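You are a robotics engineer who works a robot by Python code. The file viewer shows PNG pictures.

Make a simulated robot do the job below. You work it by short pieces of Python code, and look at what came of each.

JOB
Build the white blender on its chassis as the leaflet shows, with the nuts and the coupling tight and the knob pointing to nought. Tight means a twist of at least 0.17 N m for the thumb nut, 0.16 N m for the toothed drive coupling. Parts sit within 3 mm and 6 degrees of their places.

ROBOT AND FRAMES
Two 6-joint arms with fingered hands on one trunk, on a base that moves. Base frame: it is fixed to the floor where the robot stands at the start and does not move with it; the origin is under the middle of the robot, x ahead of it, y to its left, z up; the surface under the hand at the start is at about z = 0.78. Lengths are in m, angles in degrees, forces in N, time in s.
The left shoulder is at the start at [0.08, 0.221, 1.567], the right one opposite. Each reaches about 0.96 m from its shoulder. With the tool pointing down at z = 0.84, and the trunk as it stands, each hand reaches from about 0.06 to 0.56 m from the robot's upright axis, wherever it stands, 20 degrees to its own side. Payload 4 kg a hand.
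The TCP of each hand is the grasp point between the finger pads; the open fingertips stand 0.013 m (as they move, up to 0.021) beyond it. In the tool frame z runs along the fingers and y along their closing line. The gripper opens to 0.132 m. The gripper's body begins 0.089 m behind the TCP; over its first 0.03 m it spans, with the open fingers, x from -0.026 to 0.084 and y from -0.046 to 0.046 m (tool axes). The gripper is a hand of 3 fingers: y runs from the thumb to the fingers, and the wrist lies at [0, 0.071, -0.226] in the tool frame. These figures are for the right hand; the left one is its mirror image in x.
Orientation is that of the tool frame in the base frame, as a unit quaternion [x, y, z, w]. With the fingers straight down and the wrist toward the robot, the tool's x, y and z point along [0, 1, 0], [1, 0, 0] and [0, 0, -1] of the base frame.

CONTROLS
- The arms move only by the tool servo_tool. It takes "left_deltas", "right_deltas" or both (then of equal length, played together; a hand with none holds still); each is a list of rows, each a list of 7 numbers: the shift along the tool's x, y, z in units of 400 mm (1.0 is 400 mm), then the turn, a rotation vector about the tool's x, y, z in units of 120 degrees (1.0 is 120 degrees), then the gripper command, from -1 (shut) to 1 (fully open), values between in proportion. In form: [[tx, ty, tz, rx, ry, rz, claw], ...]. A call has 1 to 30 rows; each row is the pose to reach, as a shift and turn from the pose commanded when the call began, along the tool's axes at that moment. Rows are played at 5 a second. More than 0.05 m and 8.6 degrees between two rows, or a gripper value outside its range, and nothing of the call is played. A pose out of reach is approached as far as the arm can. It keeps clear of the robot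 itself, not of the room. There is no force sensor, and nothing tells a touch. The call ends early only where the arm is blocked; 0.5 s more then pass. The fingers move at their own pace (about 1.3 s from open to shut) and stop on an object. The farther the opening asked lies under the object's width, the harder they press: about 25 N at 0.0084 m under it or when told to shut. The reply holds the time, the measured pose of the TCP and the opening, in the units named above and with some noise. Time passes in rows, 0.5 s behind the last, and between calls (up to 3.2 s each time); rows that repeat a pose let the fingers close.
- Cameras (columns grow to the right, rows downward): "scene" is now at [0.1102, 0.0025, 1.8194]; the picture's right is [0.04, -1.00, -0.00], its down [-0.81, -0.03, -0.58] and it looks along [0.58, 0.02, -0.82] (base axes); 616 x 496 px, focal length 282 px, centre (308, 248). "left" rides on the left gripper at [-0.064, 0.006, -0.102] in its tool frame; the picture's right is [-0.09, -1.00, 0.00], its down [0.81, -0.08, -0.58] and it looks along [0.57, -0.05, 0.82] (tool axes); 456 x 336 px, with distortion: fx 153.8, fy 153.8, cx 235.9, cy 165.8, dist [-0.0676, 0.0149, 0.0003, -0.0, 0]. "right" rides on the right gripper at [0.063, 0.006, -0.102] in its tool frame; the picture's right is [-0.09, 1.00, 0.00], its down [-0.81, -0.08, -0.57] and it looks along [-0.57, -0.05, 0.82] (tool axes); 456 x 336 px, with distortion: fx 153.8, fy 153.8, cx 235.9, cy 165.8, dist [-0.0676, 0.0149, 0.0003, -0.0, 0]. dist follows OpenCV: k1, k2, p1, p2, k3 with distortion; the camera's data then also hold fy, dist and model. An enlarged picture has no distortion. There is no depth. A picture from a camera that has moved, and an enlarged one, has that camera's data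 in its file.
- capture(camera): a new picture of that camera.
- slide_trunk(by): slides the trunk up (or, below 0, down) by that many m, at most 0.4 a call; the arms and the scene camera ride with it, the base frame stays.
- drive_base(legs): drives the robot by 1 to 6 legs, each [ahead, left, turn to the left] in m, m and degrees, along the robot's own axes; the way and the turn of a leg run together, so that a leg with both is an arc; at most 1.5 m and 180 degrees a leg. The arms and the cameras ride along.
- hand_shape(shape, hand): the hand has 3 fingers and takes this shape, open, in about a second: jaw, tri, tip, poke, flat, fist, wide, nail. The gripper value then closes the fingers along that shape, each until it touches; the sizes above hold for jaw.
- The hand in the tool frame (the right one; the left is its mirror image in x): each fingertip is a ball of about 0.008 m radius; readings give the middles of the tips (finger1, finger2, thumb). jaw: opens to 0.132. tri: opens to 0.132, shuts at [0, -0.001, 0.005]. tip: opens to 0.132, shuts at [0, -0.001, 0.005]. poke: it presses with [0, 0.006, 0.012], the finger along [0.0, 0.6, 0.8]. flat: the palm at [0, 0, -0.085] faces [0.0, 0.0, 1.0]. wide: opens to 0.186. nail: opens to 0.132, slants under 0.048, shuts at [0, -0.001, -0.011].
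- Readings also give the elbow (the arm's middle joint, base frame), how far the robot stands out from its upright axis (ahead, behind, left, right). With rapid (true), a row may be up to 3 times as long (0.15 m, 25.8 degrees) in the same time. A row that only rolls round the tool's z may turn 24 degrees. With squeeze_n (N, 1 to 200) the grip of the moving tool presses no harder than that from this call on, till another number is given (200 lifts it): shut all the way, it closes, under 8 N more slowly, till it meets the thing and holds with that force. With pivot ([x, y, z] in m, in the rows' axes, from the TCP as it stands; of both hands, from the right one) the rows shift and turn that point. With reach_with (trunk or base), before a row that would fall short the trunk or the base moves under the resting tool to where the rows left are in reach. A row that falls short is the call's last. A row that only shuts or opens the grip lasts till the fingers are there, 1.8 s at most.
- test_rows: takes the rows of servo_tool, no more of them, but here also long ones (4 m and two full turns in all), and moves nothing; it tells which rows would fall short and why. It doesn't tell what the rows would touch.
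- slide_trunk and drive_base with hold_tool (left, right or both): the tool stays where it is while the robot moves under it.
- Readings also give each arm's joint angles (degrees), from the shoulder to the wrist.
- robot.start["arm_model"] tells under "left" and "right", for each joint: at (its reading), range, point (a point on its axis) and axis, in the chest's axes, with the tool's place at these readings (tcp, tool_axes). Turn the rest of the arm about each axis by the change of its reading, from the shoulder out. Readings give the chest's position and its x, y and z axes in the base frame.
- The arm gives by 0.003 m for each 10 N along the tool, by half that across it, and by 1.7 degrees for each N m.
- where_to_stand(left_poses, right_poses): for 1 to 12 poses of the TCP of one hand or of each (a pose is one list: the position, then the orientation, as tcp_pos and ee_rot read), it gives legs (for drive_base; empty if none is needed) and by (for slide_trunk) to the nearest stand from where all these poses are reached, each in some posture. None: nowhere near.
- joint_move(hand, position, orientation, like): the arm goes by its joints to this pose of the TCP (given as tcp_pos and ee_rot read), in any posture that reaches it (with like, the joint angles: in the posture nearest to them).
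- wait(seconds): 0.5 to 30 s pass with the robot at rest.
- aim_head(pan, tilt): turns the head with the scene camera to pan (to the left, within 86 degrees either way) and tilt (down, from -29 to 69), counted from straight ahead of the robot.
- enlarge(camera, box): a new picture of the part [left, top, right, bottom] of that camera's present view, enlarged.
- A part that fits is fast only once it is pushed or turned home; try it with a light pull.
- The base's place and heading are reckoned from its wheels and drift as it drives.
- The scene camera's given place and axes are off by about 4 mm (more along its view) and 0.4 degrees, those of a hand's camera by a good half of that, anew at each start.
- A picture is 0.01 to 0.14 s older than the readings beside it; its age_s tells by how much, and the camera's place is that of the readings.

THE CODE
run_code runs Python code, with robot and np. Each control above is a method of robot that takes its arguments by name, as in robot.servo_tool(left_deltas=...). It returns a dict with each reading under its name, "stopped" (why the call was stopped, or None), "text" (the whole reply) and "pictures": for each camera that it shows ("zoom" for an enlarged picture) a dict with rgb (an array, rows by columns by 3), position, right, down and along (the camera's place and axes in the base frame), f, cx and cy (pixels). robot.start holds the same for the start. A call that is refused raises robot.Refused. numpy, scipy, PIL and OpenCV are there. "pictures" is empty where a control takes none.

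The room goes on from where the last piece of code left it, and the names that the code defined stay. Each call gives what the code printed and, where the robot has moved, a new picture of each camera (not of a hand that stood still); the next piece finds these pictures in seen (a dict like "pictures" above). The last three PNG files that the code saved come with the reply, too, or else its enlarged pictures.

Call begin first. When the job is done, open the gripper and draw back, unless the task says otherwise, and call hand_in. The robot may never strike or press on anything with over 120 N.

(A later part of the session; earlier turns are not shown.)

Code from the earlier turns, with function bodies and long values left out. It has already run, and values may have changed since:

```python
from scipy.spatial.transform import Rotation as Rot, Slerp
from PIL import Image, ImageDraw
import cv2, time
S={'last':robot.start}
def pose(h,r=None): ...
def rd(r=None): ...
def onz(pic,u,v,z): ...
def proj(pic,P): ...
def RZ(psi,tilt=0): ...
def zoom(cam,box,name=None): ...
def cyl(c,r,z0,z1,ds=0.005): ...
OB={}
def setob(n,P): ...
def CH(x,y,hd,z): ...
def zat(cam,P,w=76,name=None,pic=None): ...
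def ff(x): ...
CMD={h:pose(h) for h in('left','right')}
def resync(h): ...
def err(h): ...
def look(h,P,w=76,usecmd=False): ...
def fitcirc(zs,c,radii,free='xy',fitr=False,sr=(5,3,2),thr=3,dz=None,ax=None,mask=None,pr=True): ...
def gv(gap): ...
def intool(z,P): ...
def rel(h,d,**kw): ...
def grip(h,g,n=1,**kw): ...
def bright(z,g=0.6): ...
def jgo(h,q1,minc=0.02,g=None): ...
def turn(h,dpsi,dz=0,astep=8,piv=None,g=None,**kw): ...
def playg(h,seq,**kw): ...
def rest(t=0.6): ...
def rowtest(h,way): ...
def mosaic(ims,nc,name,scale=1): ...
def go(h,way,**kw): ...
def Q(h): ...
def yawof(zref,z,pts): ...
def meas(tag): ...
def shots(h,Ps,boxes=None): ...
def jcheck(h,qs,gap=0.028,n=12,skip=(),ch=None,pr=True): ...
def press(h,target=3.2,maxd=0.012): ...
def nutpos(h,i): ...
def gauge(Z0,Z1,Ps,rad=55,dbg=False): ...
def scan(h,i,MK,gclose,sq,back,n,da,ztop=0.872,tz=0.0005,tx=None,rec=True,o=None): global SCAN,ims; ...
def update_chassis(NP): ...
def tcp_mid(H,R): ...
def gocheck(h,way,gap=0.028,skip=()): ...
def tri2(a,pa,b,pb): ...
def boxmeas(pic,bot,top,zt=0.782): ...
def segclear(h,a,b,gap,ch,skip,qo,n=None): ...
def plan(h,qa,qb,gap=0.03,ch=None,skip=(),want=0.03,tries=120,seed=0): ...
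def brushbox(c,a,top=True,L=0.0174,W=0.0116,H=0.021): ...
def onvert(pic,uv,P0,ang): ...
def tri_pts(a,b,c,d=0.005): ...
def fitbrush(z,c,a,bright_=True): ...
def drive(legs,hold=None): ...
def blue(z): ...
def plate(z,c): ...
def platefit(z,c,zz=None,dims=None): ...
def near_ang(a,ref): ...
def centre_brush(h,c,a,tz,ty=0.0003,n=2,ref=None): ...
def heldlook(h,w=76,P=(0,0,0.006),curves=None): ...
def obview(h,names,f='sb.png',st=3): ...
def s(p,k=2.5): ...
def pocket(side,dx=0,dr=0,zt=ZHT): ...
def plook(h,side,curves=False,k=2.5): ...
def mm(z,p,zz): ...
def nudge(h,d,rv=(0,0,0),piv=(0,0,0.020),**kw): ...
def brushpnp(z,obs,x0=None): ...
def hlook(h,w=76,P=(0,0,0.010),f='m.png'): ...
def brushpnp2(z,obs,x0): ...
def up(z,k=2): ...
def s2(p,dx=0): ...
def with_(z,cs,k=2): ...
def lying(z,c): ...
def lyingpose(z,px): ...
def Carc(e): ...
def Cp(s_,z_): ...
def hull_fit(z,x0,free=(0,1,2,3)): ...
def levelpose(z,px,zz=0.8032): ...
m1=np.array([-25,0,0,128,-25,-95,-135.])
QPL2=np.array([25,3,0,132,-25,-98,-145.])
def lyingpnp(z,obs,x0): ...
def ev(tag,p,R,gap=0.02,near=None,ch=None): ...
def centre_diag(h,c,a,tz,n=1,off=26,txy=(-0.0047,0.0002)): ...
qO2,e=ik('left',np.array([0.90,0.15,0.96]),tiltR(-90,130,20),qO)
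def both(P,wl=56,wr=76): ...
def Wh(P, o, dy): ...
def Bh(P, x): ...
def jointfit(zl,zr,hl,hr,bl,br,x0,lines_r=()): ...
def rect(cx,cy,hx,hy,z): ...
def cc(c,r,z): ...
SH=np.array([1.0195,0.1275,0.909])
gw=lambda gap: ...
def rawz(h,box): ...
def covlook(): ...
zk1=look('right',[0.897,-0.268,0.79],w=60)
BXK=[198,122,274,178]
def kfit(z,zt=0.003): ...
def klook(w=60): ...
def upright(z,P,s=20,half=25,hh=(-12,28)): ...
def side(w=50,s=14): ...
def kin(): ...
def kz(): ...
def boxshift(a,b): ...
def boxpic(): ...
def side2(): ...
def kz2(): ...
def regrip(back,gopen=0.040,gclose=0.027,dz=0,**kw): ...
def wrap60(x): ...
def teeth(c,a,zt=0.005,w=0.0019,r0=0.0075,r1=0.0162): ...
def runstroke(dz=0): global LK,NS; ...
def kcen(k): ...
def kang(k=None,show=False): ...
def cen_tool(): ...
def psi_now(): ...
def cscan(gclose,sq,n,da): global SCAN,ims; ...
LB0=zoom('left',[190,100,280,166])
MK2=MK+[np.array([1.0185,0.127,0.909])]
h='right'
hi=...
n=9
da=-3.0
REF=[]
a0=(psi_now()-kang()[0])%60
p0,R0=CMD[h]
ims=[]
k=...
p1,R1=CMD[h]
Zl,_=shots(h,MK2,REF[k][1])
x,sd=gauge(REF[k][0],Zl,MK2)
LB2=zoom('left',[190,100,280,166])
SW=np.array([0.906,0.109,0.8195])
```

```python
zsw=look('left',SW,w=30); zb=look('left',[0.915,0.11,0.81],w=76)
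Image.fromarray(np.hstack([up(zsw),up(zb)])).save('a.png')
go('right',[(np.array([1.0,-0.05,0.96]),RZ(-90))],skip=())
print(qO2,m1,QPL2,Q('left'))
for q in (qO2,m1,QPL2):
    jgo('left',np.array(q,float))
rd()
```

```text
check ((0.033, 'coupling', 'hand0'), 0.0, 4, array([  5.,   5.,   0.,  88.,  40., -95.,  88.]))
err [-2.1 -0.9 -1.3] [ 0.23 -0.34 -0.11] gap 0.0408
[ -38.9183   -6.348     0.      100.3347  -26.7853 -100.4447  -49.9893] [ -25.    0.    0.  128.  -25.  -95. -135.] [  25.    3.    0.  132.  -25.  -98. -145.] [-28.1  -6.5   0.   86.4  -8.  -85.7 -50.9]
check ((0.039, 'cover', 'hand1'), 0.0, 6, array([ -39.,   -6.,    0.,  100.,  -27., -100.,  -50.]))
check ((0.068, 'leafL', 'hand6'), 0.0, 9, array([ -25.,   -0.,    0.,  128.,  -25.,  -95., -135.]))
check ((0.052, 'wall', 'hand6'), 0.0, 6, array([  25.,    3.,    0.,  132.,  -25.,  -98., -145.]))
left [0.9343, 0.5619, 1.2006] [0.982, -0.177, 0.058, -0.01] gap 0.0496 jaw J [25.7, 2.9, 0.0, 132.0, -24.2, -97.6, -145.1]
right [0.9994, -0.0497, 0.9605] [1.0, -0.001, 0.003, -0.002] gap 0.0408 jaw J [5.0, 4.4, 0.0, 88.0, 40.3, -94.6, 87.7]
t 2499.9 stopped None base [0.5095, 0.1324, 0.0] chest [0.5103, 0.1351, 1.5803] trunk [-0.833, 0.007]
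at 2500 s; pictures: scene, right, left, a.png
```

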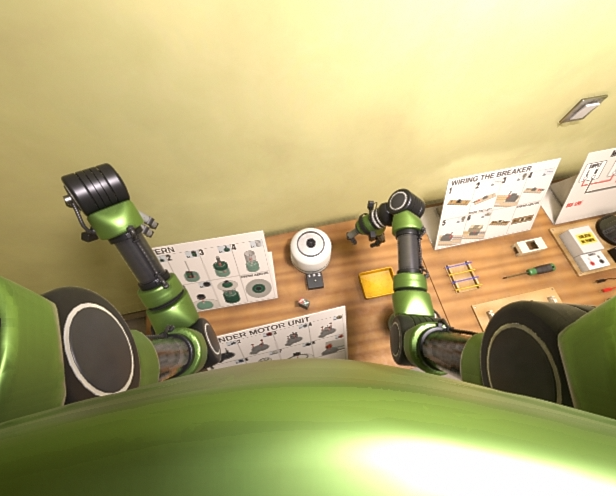

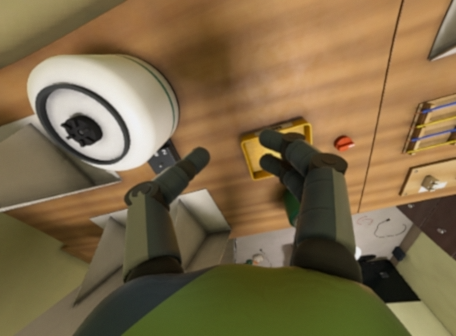

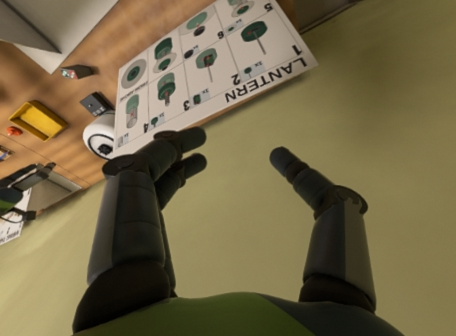

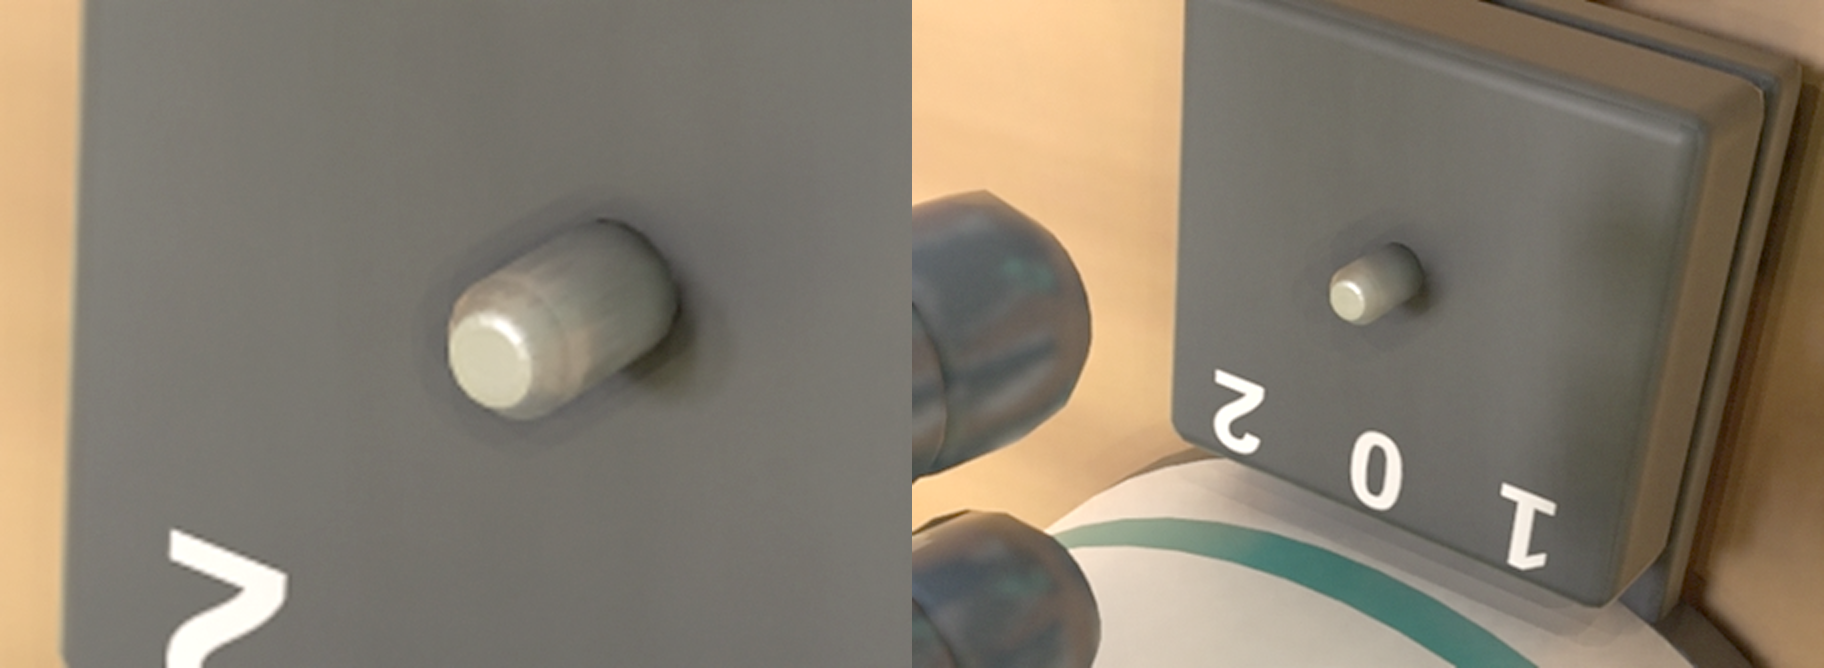

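```python
RK=RZ(98.4)
way=[(np.array([0.96,-0.10,0.86]),RZ(-80)),(np.array([0.95,-0.10,0.855]),RZ(0)),(np.array([0.94,-0.08,0.855]),RZ(60)),(np.array([0.92,-0.02,0.87]),RK),(np.array([0.897,0.06,0.885]),RK),(np.array([0.900,0.108,0.885]),RK)]
gocheck('right',way,0.042)
go('right',way,step=0.025,dry=True); print(rowtest('right',way))
```

```text
room (0.024, 'cover', 'hand2') other arm (np.float64(0.208), 'hand19', 'fore') [ -41.    6.    0.   74.  -33. -101.  -58.]
check ((0.027, 'cover', 'hand2'), 0.0, 6, array([ -41.,    5.,    0.,   75.,  -33., -102.,  -58.]))
right hand would fall short: row 4, 5, 6 (row 4: joint 6 at its end (1 is at the shoulder); short by 0.02 m and 94.0 degrees; another posture of the arm reaches the last pose; with reach_with the robot looks for a place from which the rows are in reach)
right fingertips at the last pose, as now bent (base frame): [[0.884, 0.136, 0.879], [0.908, 0.14, 0.88], [0.905, 0.08, 0.881]]
at 2500 s; pictures: scene
```

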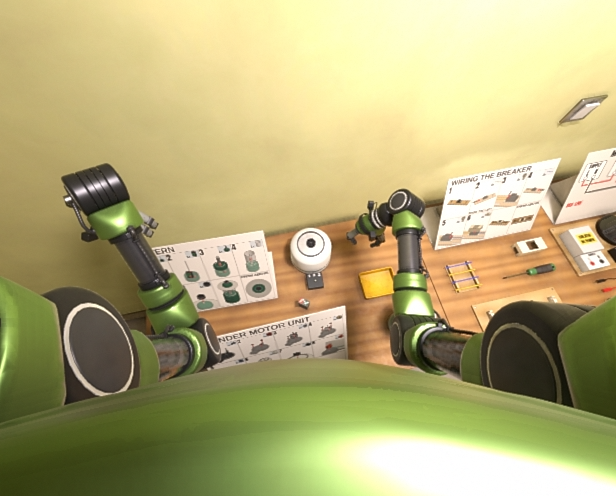

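```python
go('right',way[:2],step=0.025)
go('right',way[2:],step=0.025)
zS1=look('right',SW,w=30); zB1=look('right',[0.912,0.11,0.81],w=90)
Image.fromarray(np.hstack([up(zS1),up(zB1)])).save('a.png'); zat('scene',[0.86,0.08,0.95],w=160); rd()
```

```text
check ((0.033, 'tray', 'hand2'), 0.0, 6, array([   2.,   13.,    0.,   59.,   -1., -112.,   -2.]))
err [-0.9  1.6 -0.6] [-0.08 -0.08  0.  ] gap 0.0408
check ((0.025, 'cover', 'hand2'), 0.0, 6, array([ -41.,    5.,    0.,   74.,  -33., -102.,  -58.]))
err [ 2.3  1.7 -0.4] [-0.1  -0.24 -0.14] gap 0.0408
left [0.9353, 0.5628, 1.2] [0.982, -0.177, 0.058, -0.01] gap 0.0496 jaw J [25.7, 2.9, 0.0, 131.9, -24.2, -97.6, -145.1]
right [0.9023, 0.1097, 0.8846] [-0.072, 0.997, -0.001, 0.002] gap 0.0408 jaw J [-41.5, 5.3, 0.0, 74.2, -33.5, -101.8, -57.0]
t 2509.5 stopped None base [0.5094, 0.1324, 0.0] chest [0.5103, 0.1352, 1.5802] trunk [-0.833, 0.007]
at 2510 s; pictures: scene, right, a.png
```

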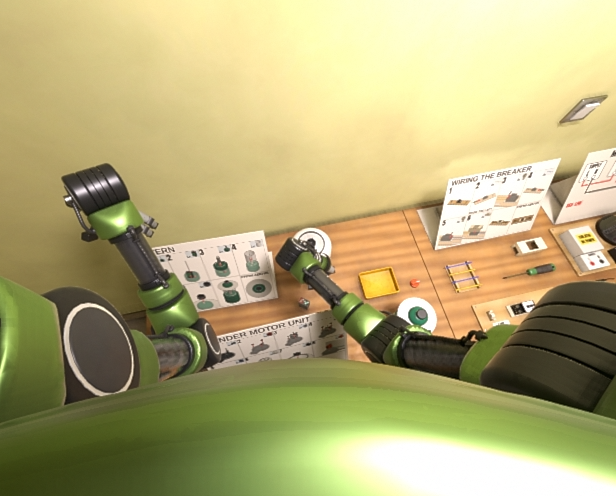

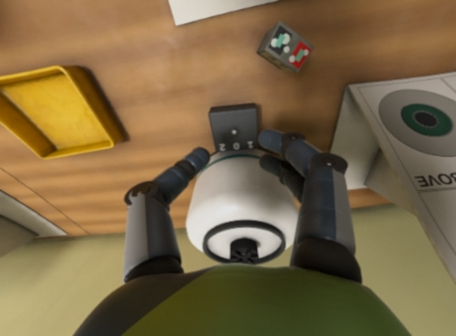

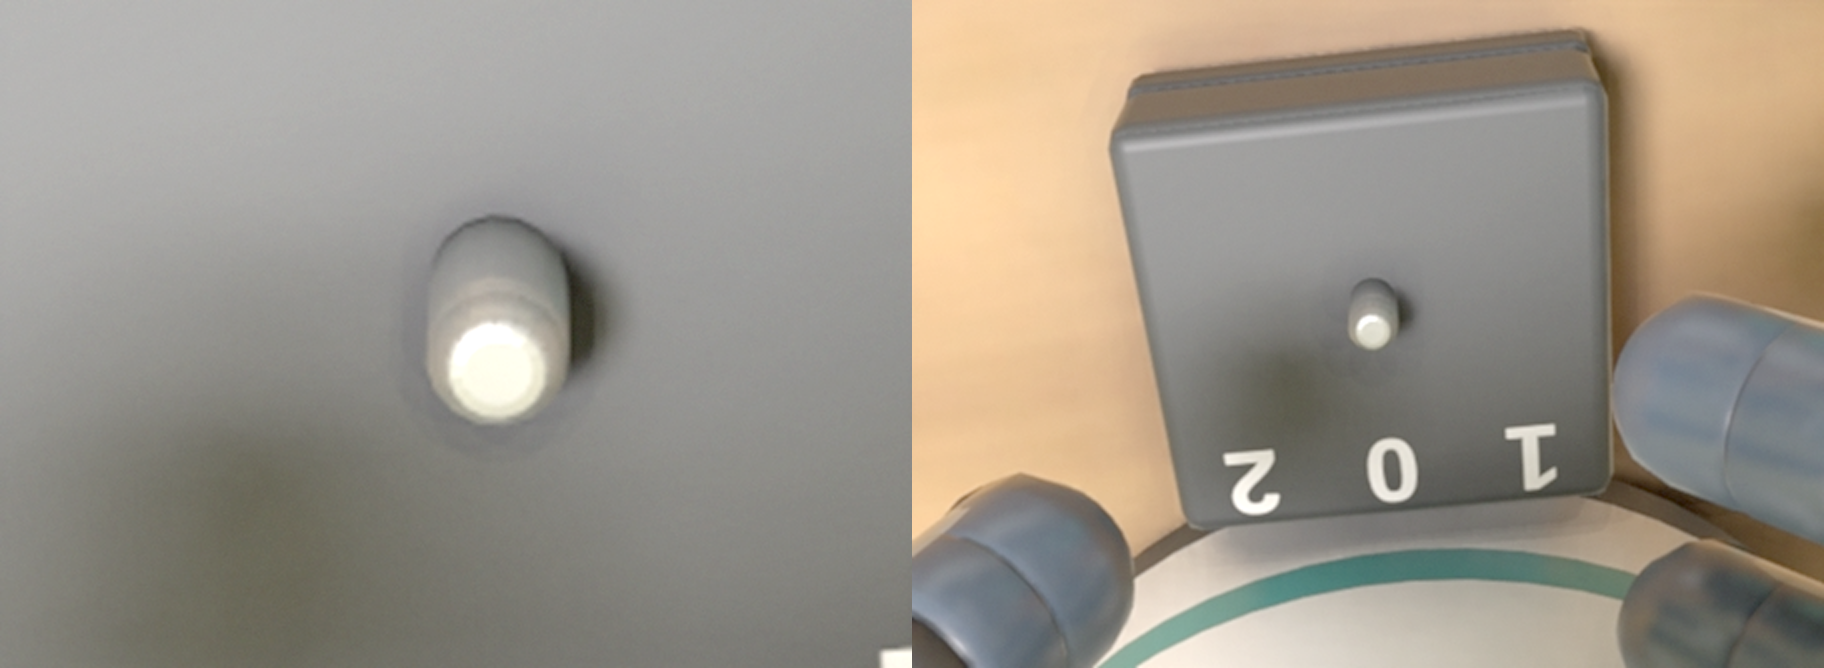

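```python
zb_=0.8096
P=lambda u,v,z=zb_: onz(zB1,*s2((u,v),912),z)
hd=lambda a,b: np.degrees(np.arctan2(b[1]-a[1],b[0]-a[0]))
print('front edge',hd(P(1125,147),P(1590,98))-90,'digits',hd(P(1255,483),P(1537,457))-90,'sides',hd(P(1112,160),P(1185,510)),hd(P(1605,100),P(1609,480)))
base=P(1375,300); zero=P(1393,470); print('shaft base',base,'zero',zero,hd(base,zero),'to centre',hd(base,SH))
V=[(zS1,fitcirc([bright(zS1)],SW+[0,0,0],[0.002],sr=(25,12,6,3),pr=True)[0])]
for tgt in ([0.900,0.088,0.85],[0.900,0.128,0.85],[0.903,0.108,0.845]):
    go('right',[(np.array(tgt),None)],step=0.015)
    z=look('right',SW,w=40); V.append((z,fitcirc([bright(z)],SW,[0.002],sr=(25,12,6,3))[0]))
Image.fromarray(np.hstack([with_(z,[cc(c,0.002,c[2]),cc(c,0.003,zb_)],1) for z,c in V])).save('a.png')
```

```text
front edge 8.47843290196299 digits 8.454171464246713 sides 8.720267016406385 7.963945465269643
shaft base [0.9069 0.1105 0.8096] zero [0.9307 0.1139 0.8096] 8.161957384161074 to centre 8.586251445194518
c [0.907  0.1103 0.8195] r [2.] medres 0.25 n 72
check ((0.016, 'swbox', 'hand2'), 0.0, 2, array([-39.,   5.,   0.,  69., -34., -96., -56.]))
err [ 0.5  1.8 -1.3] [-0.08 -0.19 -0.11] gap 0.0408
c [0.9078 0.1101 0.8195] r [2.] medres 0.4 n 59
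check ((0.017, 'swbox', 'hand0'), 0.0, 2, array([-43.,  10.,   0.,  63., -32., -97., -52.]))
err [ 0.1  1.9 -0.3] [-0.06 -0.15 -0.09] gap 0.0408
c [0.9071 0.1111 0.8195] r [2.] medres 0.14 n 71
check ((0.02, 'swbox', 'hand0'), 0.0, 1, array([-41.,   8.,   0.,  64., -33., -95., -54.]))
err [-1.1  0.7 -1.2] [-0.05 -0.12 -0.07] gap 0.0408
c [0.9068 0.1103 0.8195] r [2.] medres 0.49 n 71
at 2514 s; pictures: scene, right, a.png
```

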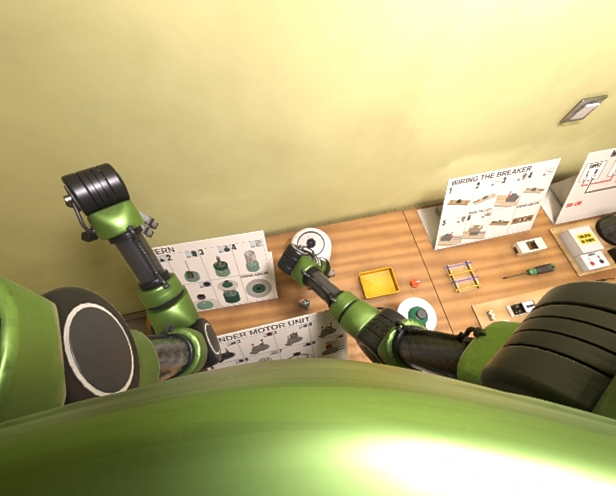

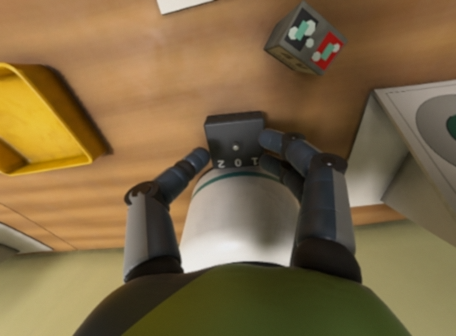

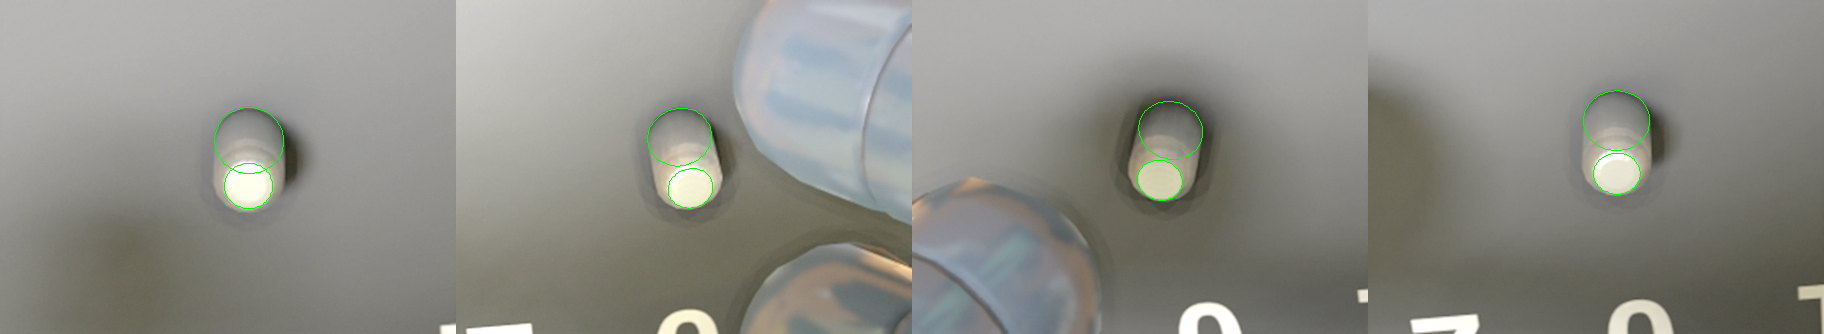

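```python
SW=np.array([0.9071,0.1104,0.8195]); resync('right')
WK=[(np.array([0.900,0.10,0.86]),RK),(np.array([0.905,0.02,0.86]),RK),(np.array([0.93,-0.08,0.855]),RZ(70)),(np.array([0.925,-0.19,0.85]),RZ(40)),(np.array([0.904,-0.266,0.84]),RZ(17))]
go('right',WK,step=0.025)
zK1=look('right',[0.904,-0.266,0.795],w=66)
Image.fromarray(up(zK1)).save('a.png'); rd()
```

```text
check ((0.024, 'cover', 'hand5'), 0.0, 6, array([  23.,   11.,    0.,   59.,  -25., -102.,  -38.]))
err [ 0.1 -1.   1.7] [ 0.39  0.14 -0.01] gap 0.0408
left [0.934, 0.5621, 1.2009] [0.982, -0.177, 0.058, -0.01] gap 0.0496 jaw J [25.7, 2.9, 0.0, 132.0, -24.2, -97.6, -145.1]
right [0.9041, -0.267, 0.8417] [0.595, 0.804, 0.002, -0.003] gap 0.0408 jaw J [22.6, 10.7, 0.0, 59.6, -24.6, -102.1, -38.1]
t 2519.3 stopped None base [0.5095, 0.1324, 0.0] chest [0.5096, 0.1341, 1.5795] trunk [-0.833, 0.007]
at 2519 s; pictures: scene, right, a.png
```

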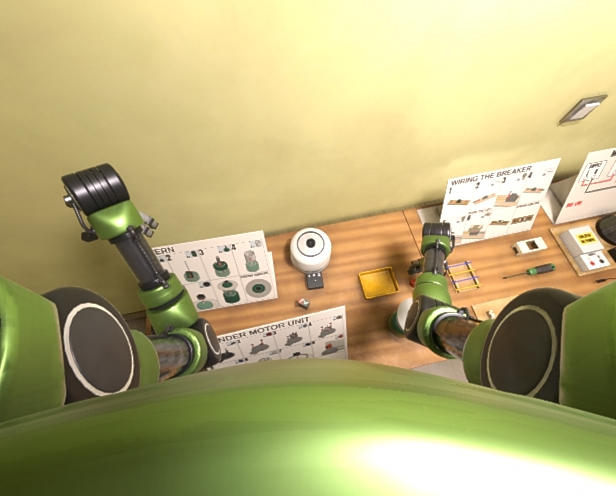

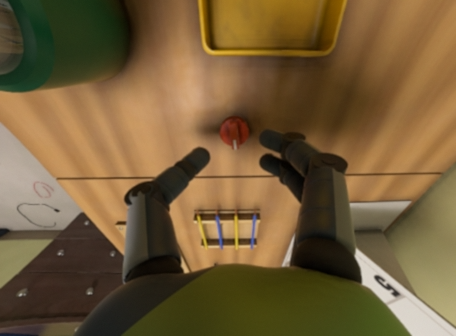

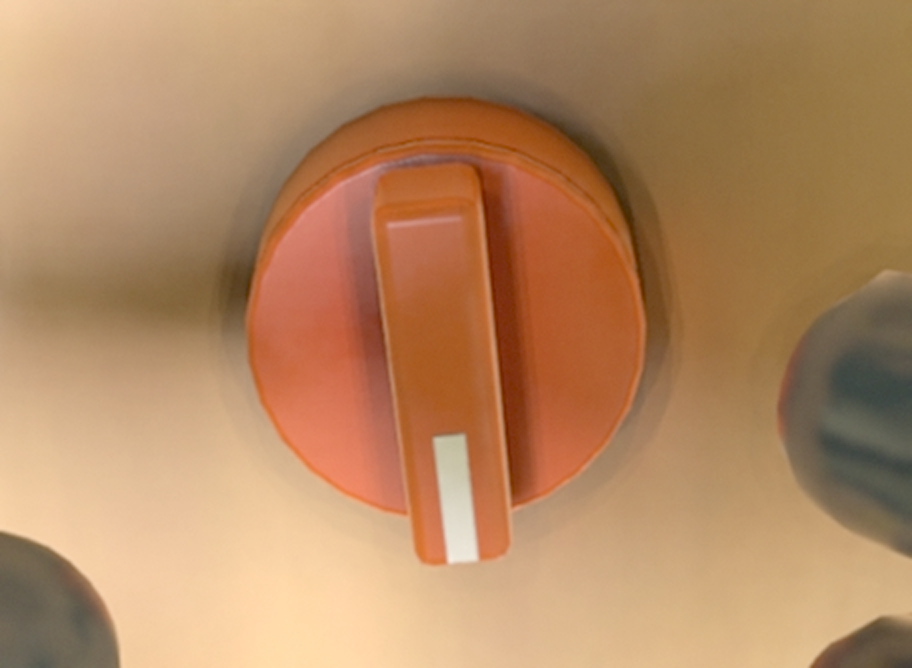

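```python
A,e=tri2(zk1,s2((1650,259),912),zK1,s2((463,562))); B,e2=tri2(zk1,s2((1505,346),912),zK1,s2((450,435))); print(A,e,B,e2)
zf=(A[2]+B[2])/2
print('stripe heading',hd(onz(zK1,*s2((450,435)),zf),onz(zK1,*s2((463,562)),zf)),'edges',hd(onz(zK1,*s2((373,215)),zf),onz(zK1,*s2((415,550)),zf)),hd(onz(zK1,*s2((484,205)),zf),onz(zK1,*s2((512,540)),zf)))
mid=(onz(zK1,*s2((428,207)),zf)+onz(zK1,*s2((464,564)),zf))/2; print('fin middle',mid,np.linalg.norm(onz(zK1,*s2((428,207)),zf)-onz(zK1,*s2((464,564)),zf)))
for zt_ in (0.790,0.792,0.794,0.796):
    c,r_=fitcirc([bright(zK1)],[0.904,-0.266,zt_],[0.0165],sr=(14,8,4,2),fitr=True,mask=lambda z,j,e:(np.abs(e[:,0]-225)>35)*(e[:,1]>140))
Image.fromarray(with_(zK1,[cc(mid,0.017,0.781),cc(mid,0.0165,0.793)])).save('a.png')
```

```text
[ 0.9077 -0.28    0.8032] 2.0 [ 0.9046 -0.2695  0.8031] 2.0
stripe heading -73.48613414913822 edges -73.04659933754411 -73.6467779309486
fin middle [ 0.9039 -0.2673  0.8031] 0.029119759828353565
c [ 0.904  -0.2684  0.79  ] r [16.1807] medres 0.29 n 35
c [ 0.9038 -0.2676  0.792 ] r [15.9741] medres 0.46 n 35
c [ 0.9037 -0.2668  0.794 ] r [15.7786] medres 0.29 n 35
c [ 0.9035 -0.266   0.796 ] r [15.5725] medres 0.32 n 35
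at 2519 s; pictures: a.png
```

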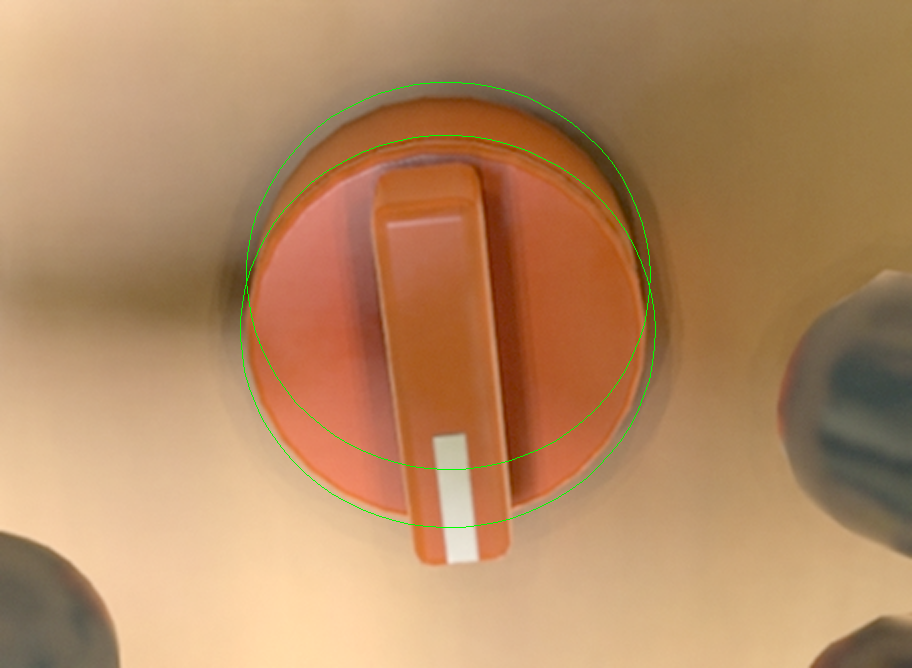

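```python
KP=np.array([0.9038,-0.2673,0.7928]); Rk=RZ(16.6); PV=np.array([0.0002,0.0016,0])
def knobfit(z,c,zfree=False):
    return fitcirc([bright(z)],c,[0.0159],sr=(14,8,4,2),free='xyz' if zfree else 'xy',pr=False,mask=lambda z,j,e:(np.abs(e[:,0]-e[:,0].mean())>40)*(e[:,1]>e[:,1].mean()-40))[0]
go('right',[(KP+[0,0,0.014]-Rk.apply(PV),Rk)],g=gv(0.041),step=0.01)
z=look('right',KP,w=76); c=knobfit(z,KP); t=intool(z,c); print(t*1000,c)
rel('right',CMD['right'][1].apply(t-PV-[0,0,0.006]),step=0.003)
z=look('right',KP,w=76); c=knobfit(z,c); t=intool(z,c); print(t*1000,c)
rel('right',CMD['right'][1].apply((t-PV-[0,0,0.0022])*[0.7,0.7,1]),step=0.002,free=False)
z=look('right',KP,w=76); c=knobfit(z,c); t=intool(z,c); print(t*1000,c,pose('right')[0])
Image.fromarray(with_(z,[cc(c,0.0159,c[2]),cc(c,0.0159,0.7815)])).save('a.png')
```

```text
check ((0.038, 'tray', 'hand4'), 0.0, 3, array([ 23.,  14.,   0.,  48., -24., -95., -34.]))
err [ 2.5 -1.  -0.9] [-0.12  0.23 -0.02] gap 0.0408
[ 1.8377  1.1348 13.2336] [ 0.9045 -0.2667  0.7928]
err [ 0.6  0.5 -0.2] [-0.08  0.15 -0.01] gap 0.0408
[0.0275 1.9893 6.6872] [ 0.9051 -0.2659  0.7928]
err [ 0.4 -1.6  0.7] [-0.06  0.11 -0.01] gap 0.0408
[1.0067 1.2642 2.1032] [ 0.904  -0.2664  0.7928] [ 0.9031 -0.2683  0.7954]
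at 2524 s; pictures: scene, right, a.png
```

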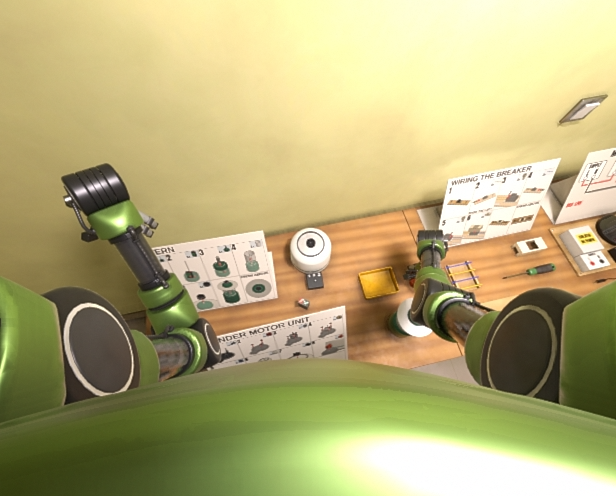

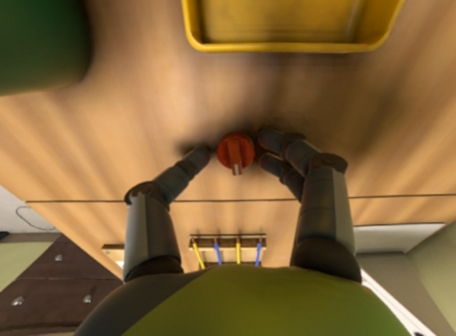

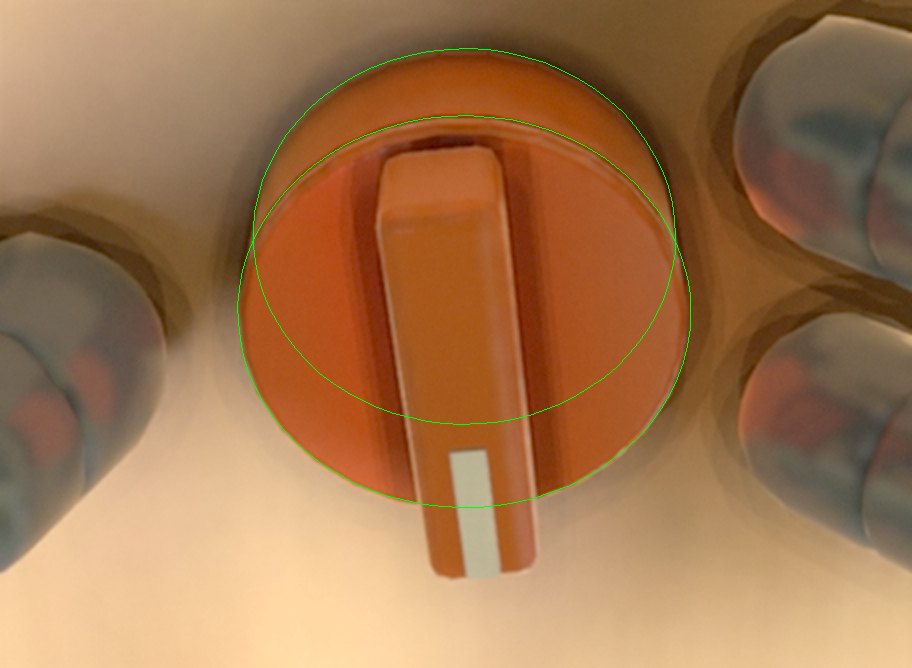

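```python
grip('right',gv(0.0335),2,squeeze_n=8); grip('right',gv(0.0255),4,squeeze_n=8); rest(0.5)
def knobin(k=None,zt=0.0022):
    k=k or rawz('right',BXK)
    c=fitcirc([bright(k)],[0.0005,0.0016,zt],[0.0159],sr=(14,8,4,2),pr=False,mask=lambda z,j,e:(np.abs(e[:,0]-e[:,0].mean())>40)*(np.abs(e[:,0]-e[:,0].mean())<95))[0]
    rgb=bright(k)['rgb'].astype(float); m=(rgb[...,2]>0.62*rgb[...,0])&(rgb.sum(2)>300); m[:200]=0; m[:,:200]=0; m[:,275:]=0
    n_,lab,st,_=cv2.connectedComponentsWithStats(m.astype('uint8')); i=[j for j in range(1,n_) if st[j,4]>300]; i=min(i,key=lambda j:st[j,1]); y0=st[i,1]
    ys=np.arange(y0+4,y0+50); xs=np.array([np.nonzero(lab[y]==i)[0].mean() for y in ys]); pf=np.polyfit(ys,xs,1)
    A_,B_=[onz(k,np.polyval(pf,y),y,zt-0.0103) for y in (y0,y0+55)]; ang=np.degrees(np.arctan2((B_-A_)[1],-(B_-A_)[0]))
    return c,ang,A_,with_(k,[cc(c,0.0159,c[2]),cc(c,0.0159,c[2]+0.0113),[A_,B_]],1)
L=[]; o=knobin(); print(o[0]*1000,o[1],o[2]*1000,pose('right')[0]); L.append(o[3]); KO0=o
rel('right',[0,0,0.012],step=0.004,free=False); o=knobin(); print(o[0]*1000,o[1],o[2]*1000); L.append(o[3]); rest(2); o=knobin(); print(o[0]*1000,o[1],o[2]*1000,S['last']['right_fingertips']); L.append(o[3])
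Image.fromarray(np.hstack(L)).save('a.png')
```

```text
gap 0.0322 [[0.0125, 0.0245, 0.0049], [-0.0115, 0.0253, 0.0062], [0.0003, -0.0244, 0.0043]] 
gap 0.0276 [[0.0119, 0.0216, 0.0049], [-0.0119, 0.0197, 0.0055], [0.0001, -0.0211, 0.0027]] 
[0.9089 1.7881 2.2   ] 0.5536808017522284 [-2.5042  2.0168 -8.1   ] [ 0.9032 -0.2683  0.7956]
err [ 1.8 -1.   0.3] [-0.06  0.11 -0.01] gap 0.0263
[1.1873 1.8476 2.2   ] 5.160855116830404 [-2.31    1.7055 -8.1   ]
[1.8417 1.7992 2.2   ] 7.1771159060363185 [-1.9841  1.6954 -8.1   ] [[0.012, 0.0214, 0.0049], [-0.0119, 0.0209, 0.0055], [-0.0001, -0.022, 0.0042]]
at 2531 s; pictures: scene, right, a.png
```

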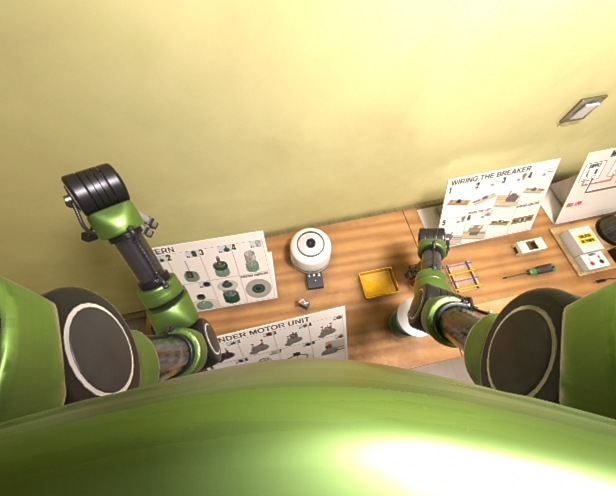

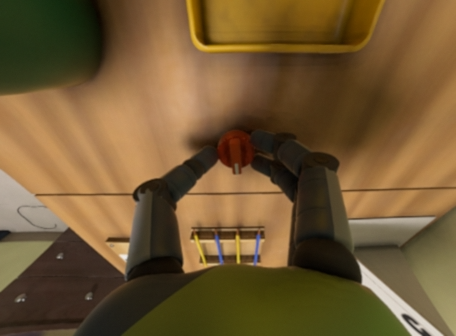

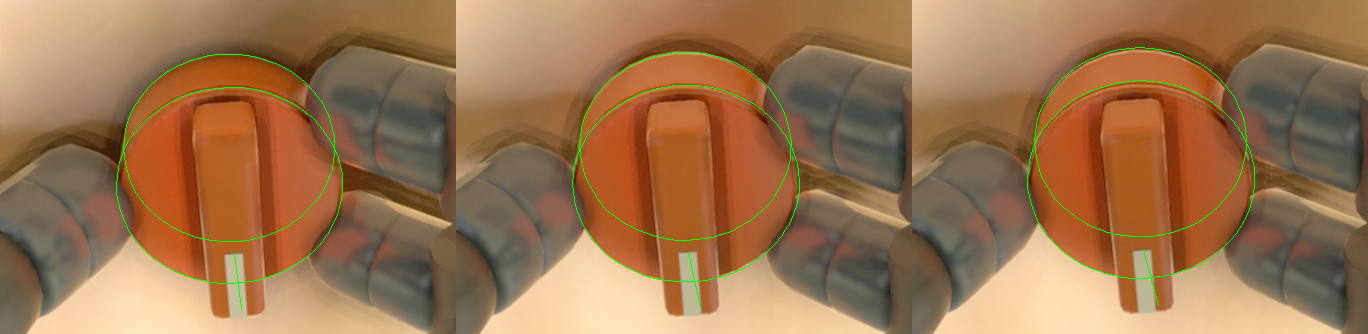

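```python
def stripe(k,zf,x0=190,x1=290,y0=200):
    rgb=cv2.GaussianBlur(k['rgb'].astype('float32'),(0,0),0.8); q=rgb[...,2]/(rgb[...,0]+1); org=q<0.35; pts=[]
    for y in range(y0,rgb.shape[0]):
        row=org[y,x0:x1]; e=np.nonzero(np.diff(row.astype(int)))[0]
        for a,b in zip(e[:-1],e[1:]):
            if row[a] and 12<=b-a<=26 and a>=6 and row[a-6:a+1].all() and row[b+1:b+7].all(): pts.append((x0+(a+b)/2+0.5,y))
    pts=np.array(pts); pf=np.polyfit(pts[3:-3,1],pts[3:-3,0],1)
    return [onz(k,np.polyval(pf,y),y,zf) for y in (pts[0,1],pts[-1,1])]
def knobin(k=None,zt=0.0022):
    k=k or rawz('right',BXK); A_,B_=stripe(k,zt-0.0103); ang=np.degrees(np.arctan2((B_-A_)[1],-(B_-A_)[0]))
    c=fitcirc([bright(k)],A_+[0.0034,0,0.0103],[0.0159],sr=(5,3,2),pr=False,mask=lambda z,j,e:(np.abs(e[:,0]-e[:,0].mean())>40)*(np.abs(e[:,0]-e[:,0].mean())<95))[0]
    print('knob in tool',(c*1000).round(2),'stripe',(A_*1000).round(2),(B_*1000).round(2),'angle %.1f'%ang)
    return c,ang,A_,with_(k,[cc(c,0.0159,c[2]),cc(c,0.0159,c[2]+0.0113),[A_,B_]],1)
o=knobin(); L=[o[3]]
way=[(np.array([0.904,-0.266,0.84]),RZ(17))]+WK[-2:0:-1]+[(np.array([0.903,0.10,0.86]),RK),(np.r_[SW[:2]-RK.apply([0.0005,0.0018,0])[:2],0.845],RK)]
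go('right',way,step=0.025)
o=knobin(); L.append(o[3]); print(S['last']['right_fingertips'])
zB2=look('right',[0.912,0.11,0.81],w=110)
Image.fromarray(np.hstack(L)).save('a.png'); Image.fromarray(with_(zB2,[cc(SW,0.002,SW[2]),cc(SW,0.003,0.8096)])).save('b.png'); zs=zat('scene',SW,w=103); Image.fromarray(up(zs)).save('m.png')
```

```text
knob in tool [1.35 1.62 2.2 ] stripe [-1.96  1.46 -8.1 ] [-12.13   1.19  -8.1 ] angle -1.5
check ((0.017, 'swbox', 'hand0'), 0.0, 7, array([-41.,   9.,   0.,  63., -33., -95., -54.]))
err [-0.3 -3.1  0.2] [-0.11 -0.01 -0.14] gap 0.0269
knob in tool [1.37 1.77 2.2 ] stripe [-2.15  1.69 -8.1 ] [-12.49   1.19  -8.1 ] angle -2.8
[[0.0118, 0.0216, 0.005], [-0.0114, 0.0206, 0.0047], [0.0, -0.0204, 0.0041]]
at 2537 s; pictures: scene, right, a.png, b.png, m.png
```

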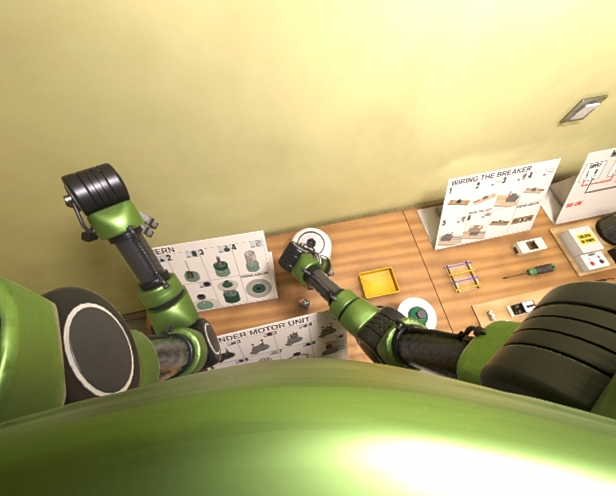

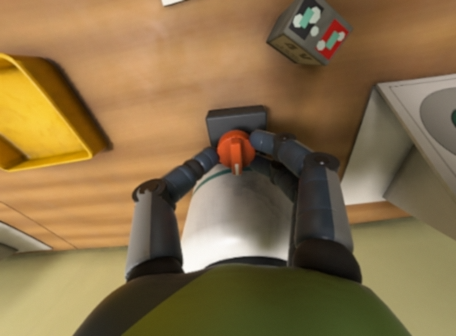

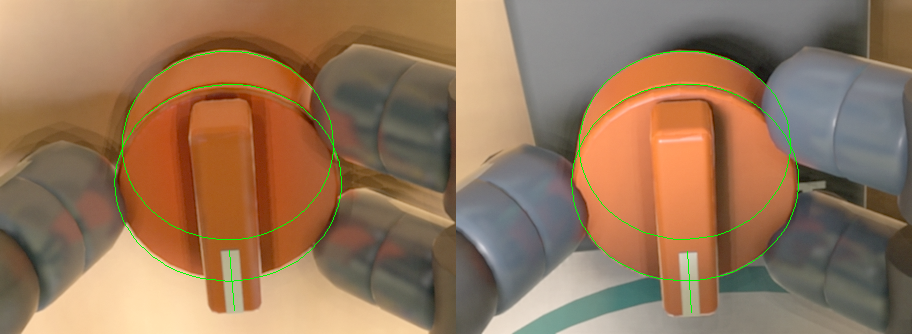

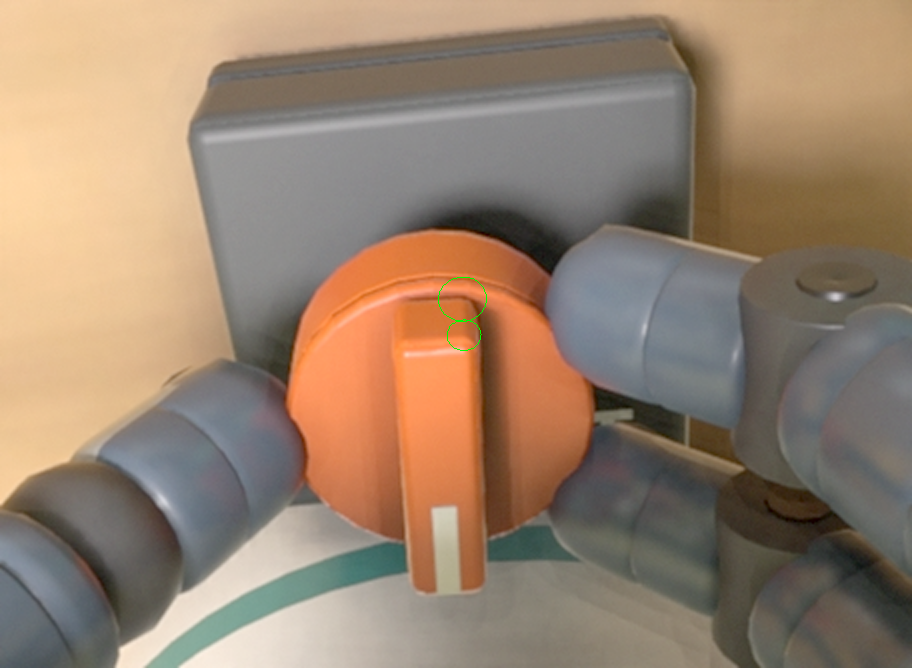

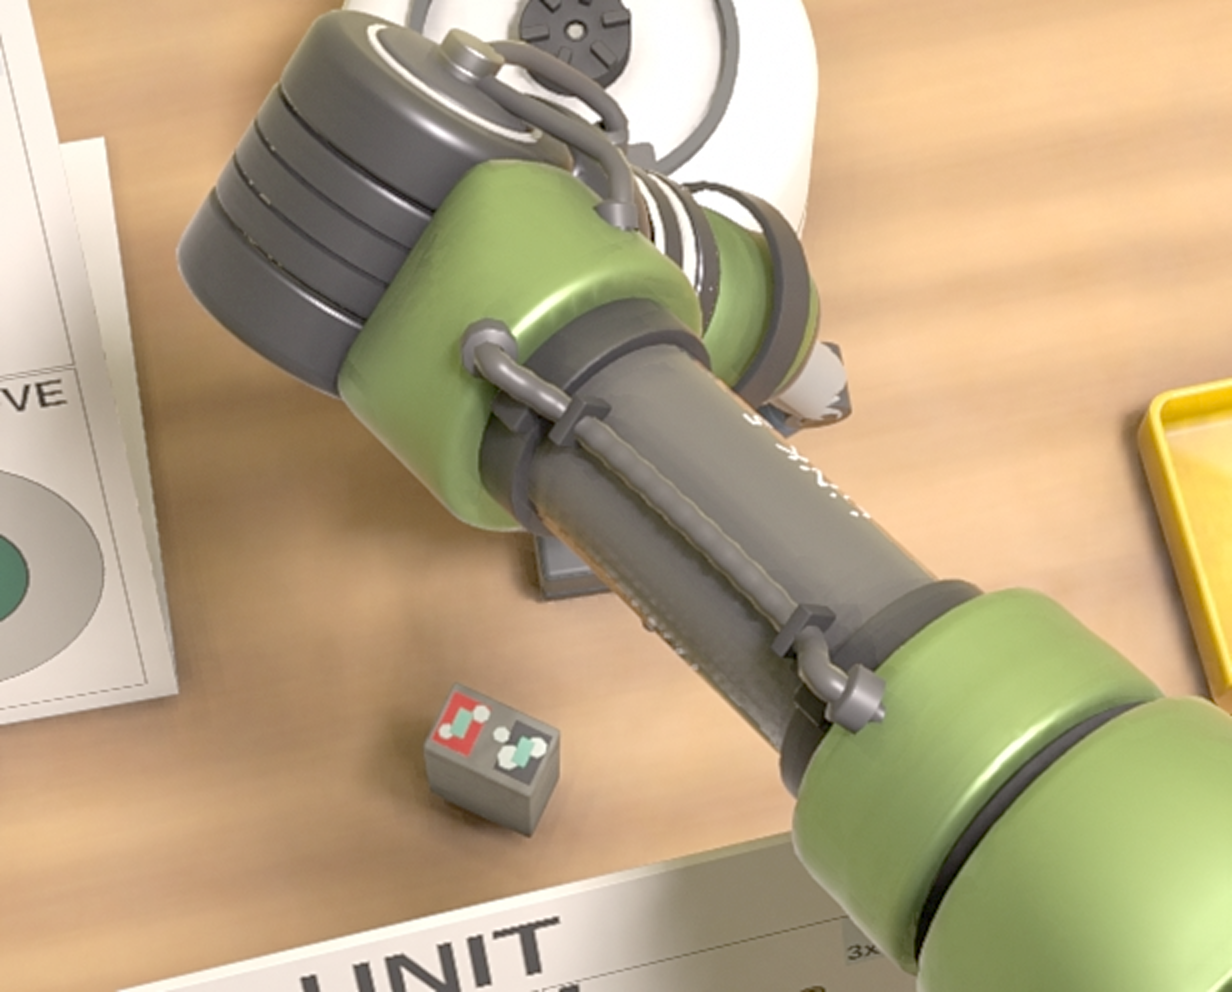

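```python
Tb=Rot.from_euler('z',8.45,degrees=True); SB=np.array([0.907,0.1103,0.8096])
def rectb(z,s=10,half=36,zz=0.8096,c=None):
    a,b=np.meshgrid(np.arange(-half,half,1/s),np.arange(-half,half,1/s)); c=SB if c is None else c
    X=np.r_[c[:2],zz]+Tb.apply(np.c_[b.ravel(),a.ravel(),0*a.ravel()]/1000); uv=proj(z,X).astype('float32')
    return cv2.remap(bright(z)['rgb'].astype('uint8'),uv[:,0].reshape(a.shape),uv[:,1].reshape(a.shape),cv2.INTER_CUBIC)
def boxedges(z,zz=0.8086):
    "left, right and front silhouette of the box top, in mm from SB"
    im=cv2.GaussianBlur(rectb(z,zz=zz).astype('float32'),(0,0),1.5); q=(im[...,0]-im[...,2])/(im.sum(2)+1); g=im.mean(2)
    pl=q[150:200].mean(0); l=30+np.argmax(-np.diff(pl[30:130])); r=590+np.argmax(np.diff(pl[590:690]))
    pf=q[:,200:520].mean(1); f=60+np.argmax(-np.diff(pf[60:160]))
    return np.array([l,r,f])/10-35.95
e1=boxedges(zB1); e2=boxedges(zB2); print(e1,e2)
a,b=rectb(zB1),rectb(zB2); Image.fromarray(np.hstack([a,b,np.dstack([a[...,1],b[...,1],b[...,1]])])).save('a.png')
k=rawz('right',BXK); print(fitcirc([bright(k)],o[0],[0.0159],sr=(4,3,2),free='xyz',mask=lambda z,j,e:(np.abs(e[:,0]-e[:,0].mean())>40)*(np.abs(e[:,0]-e[:,0].mean())<100)))
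```

```text
[-29.05  29.85 -28.35] [-29.65  28.95 -29.75]
c [0.0005 0.0014 0.0036] r [15.9] medres 0.41 n 26
(array([0.0005, 0.0014, 0.0036]), array([0.0159]))
at 2537 s; pictures: none, as the robot has not moved
```

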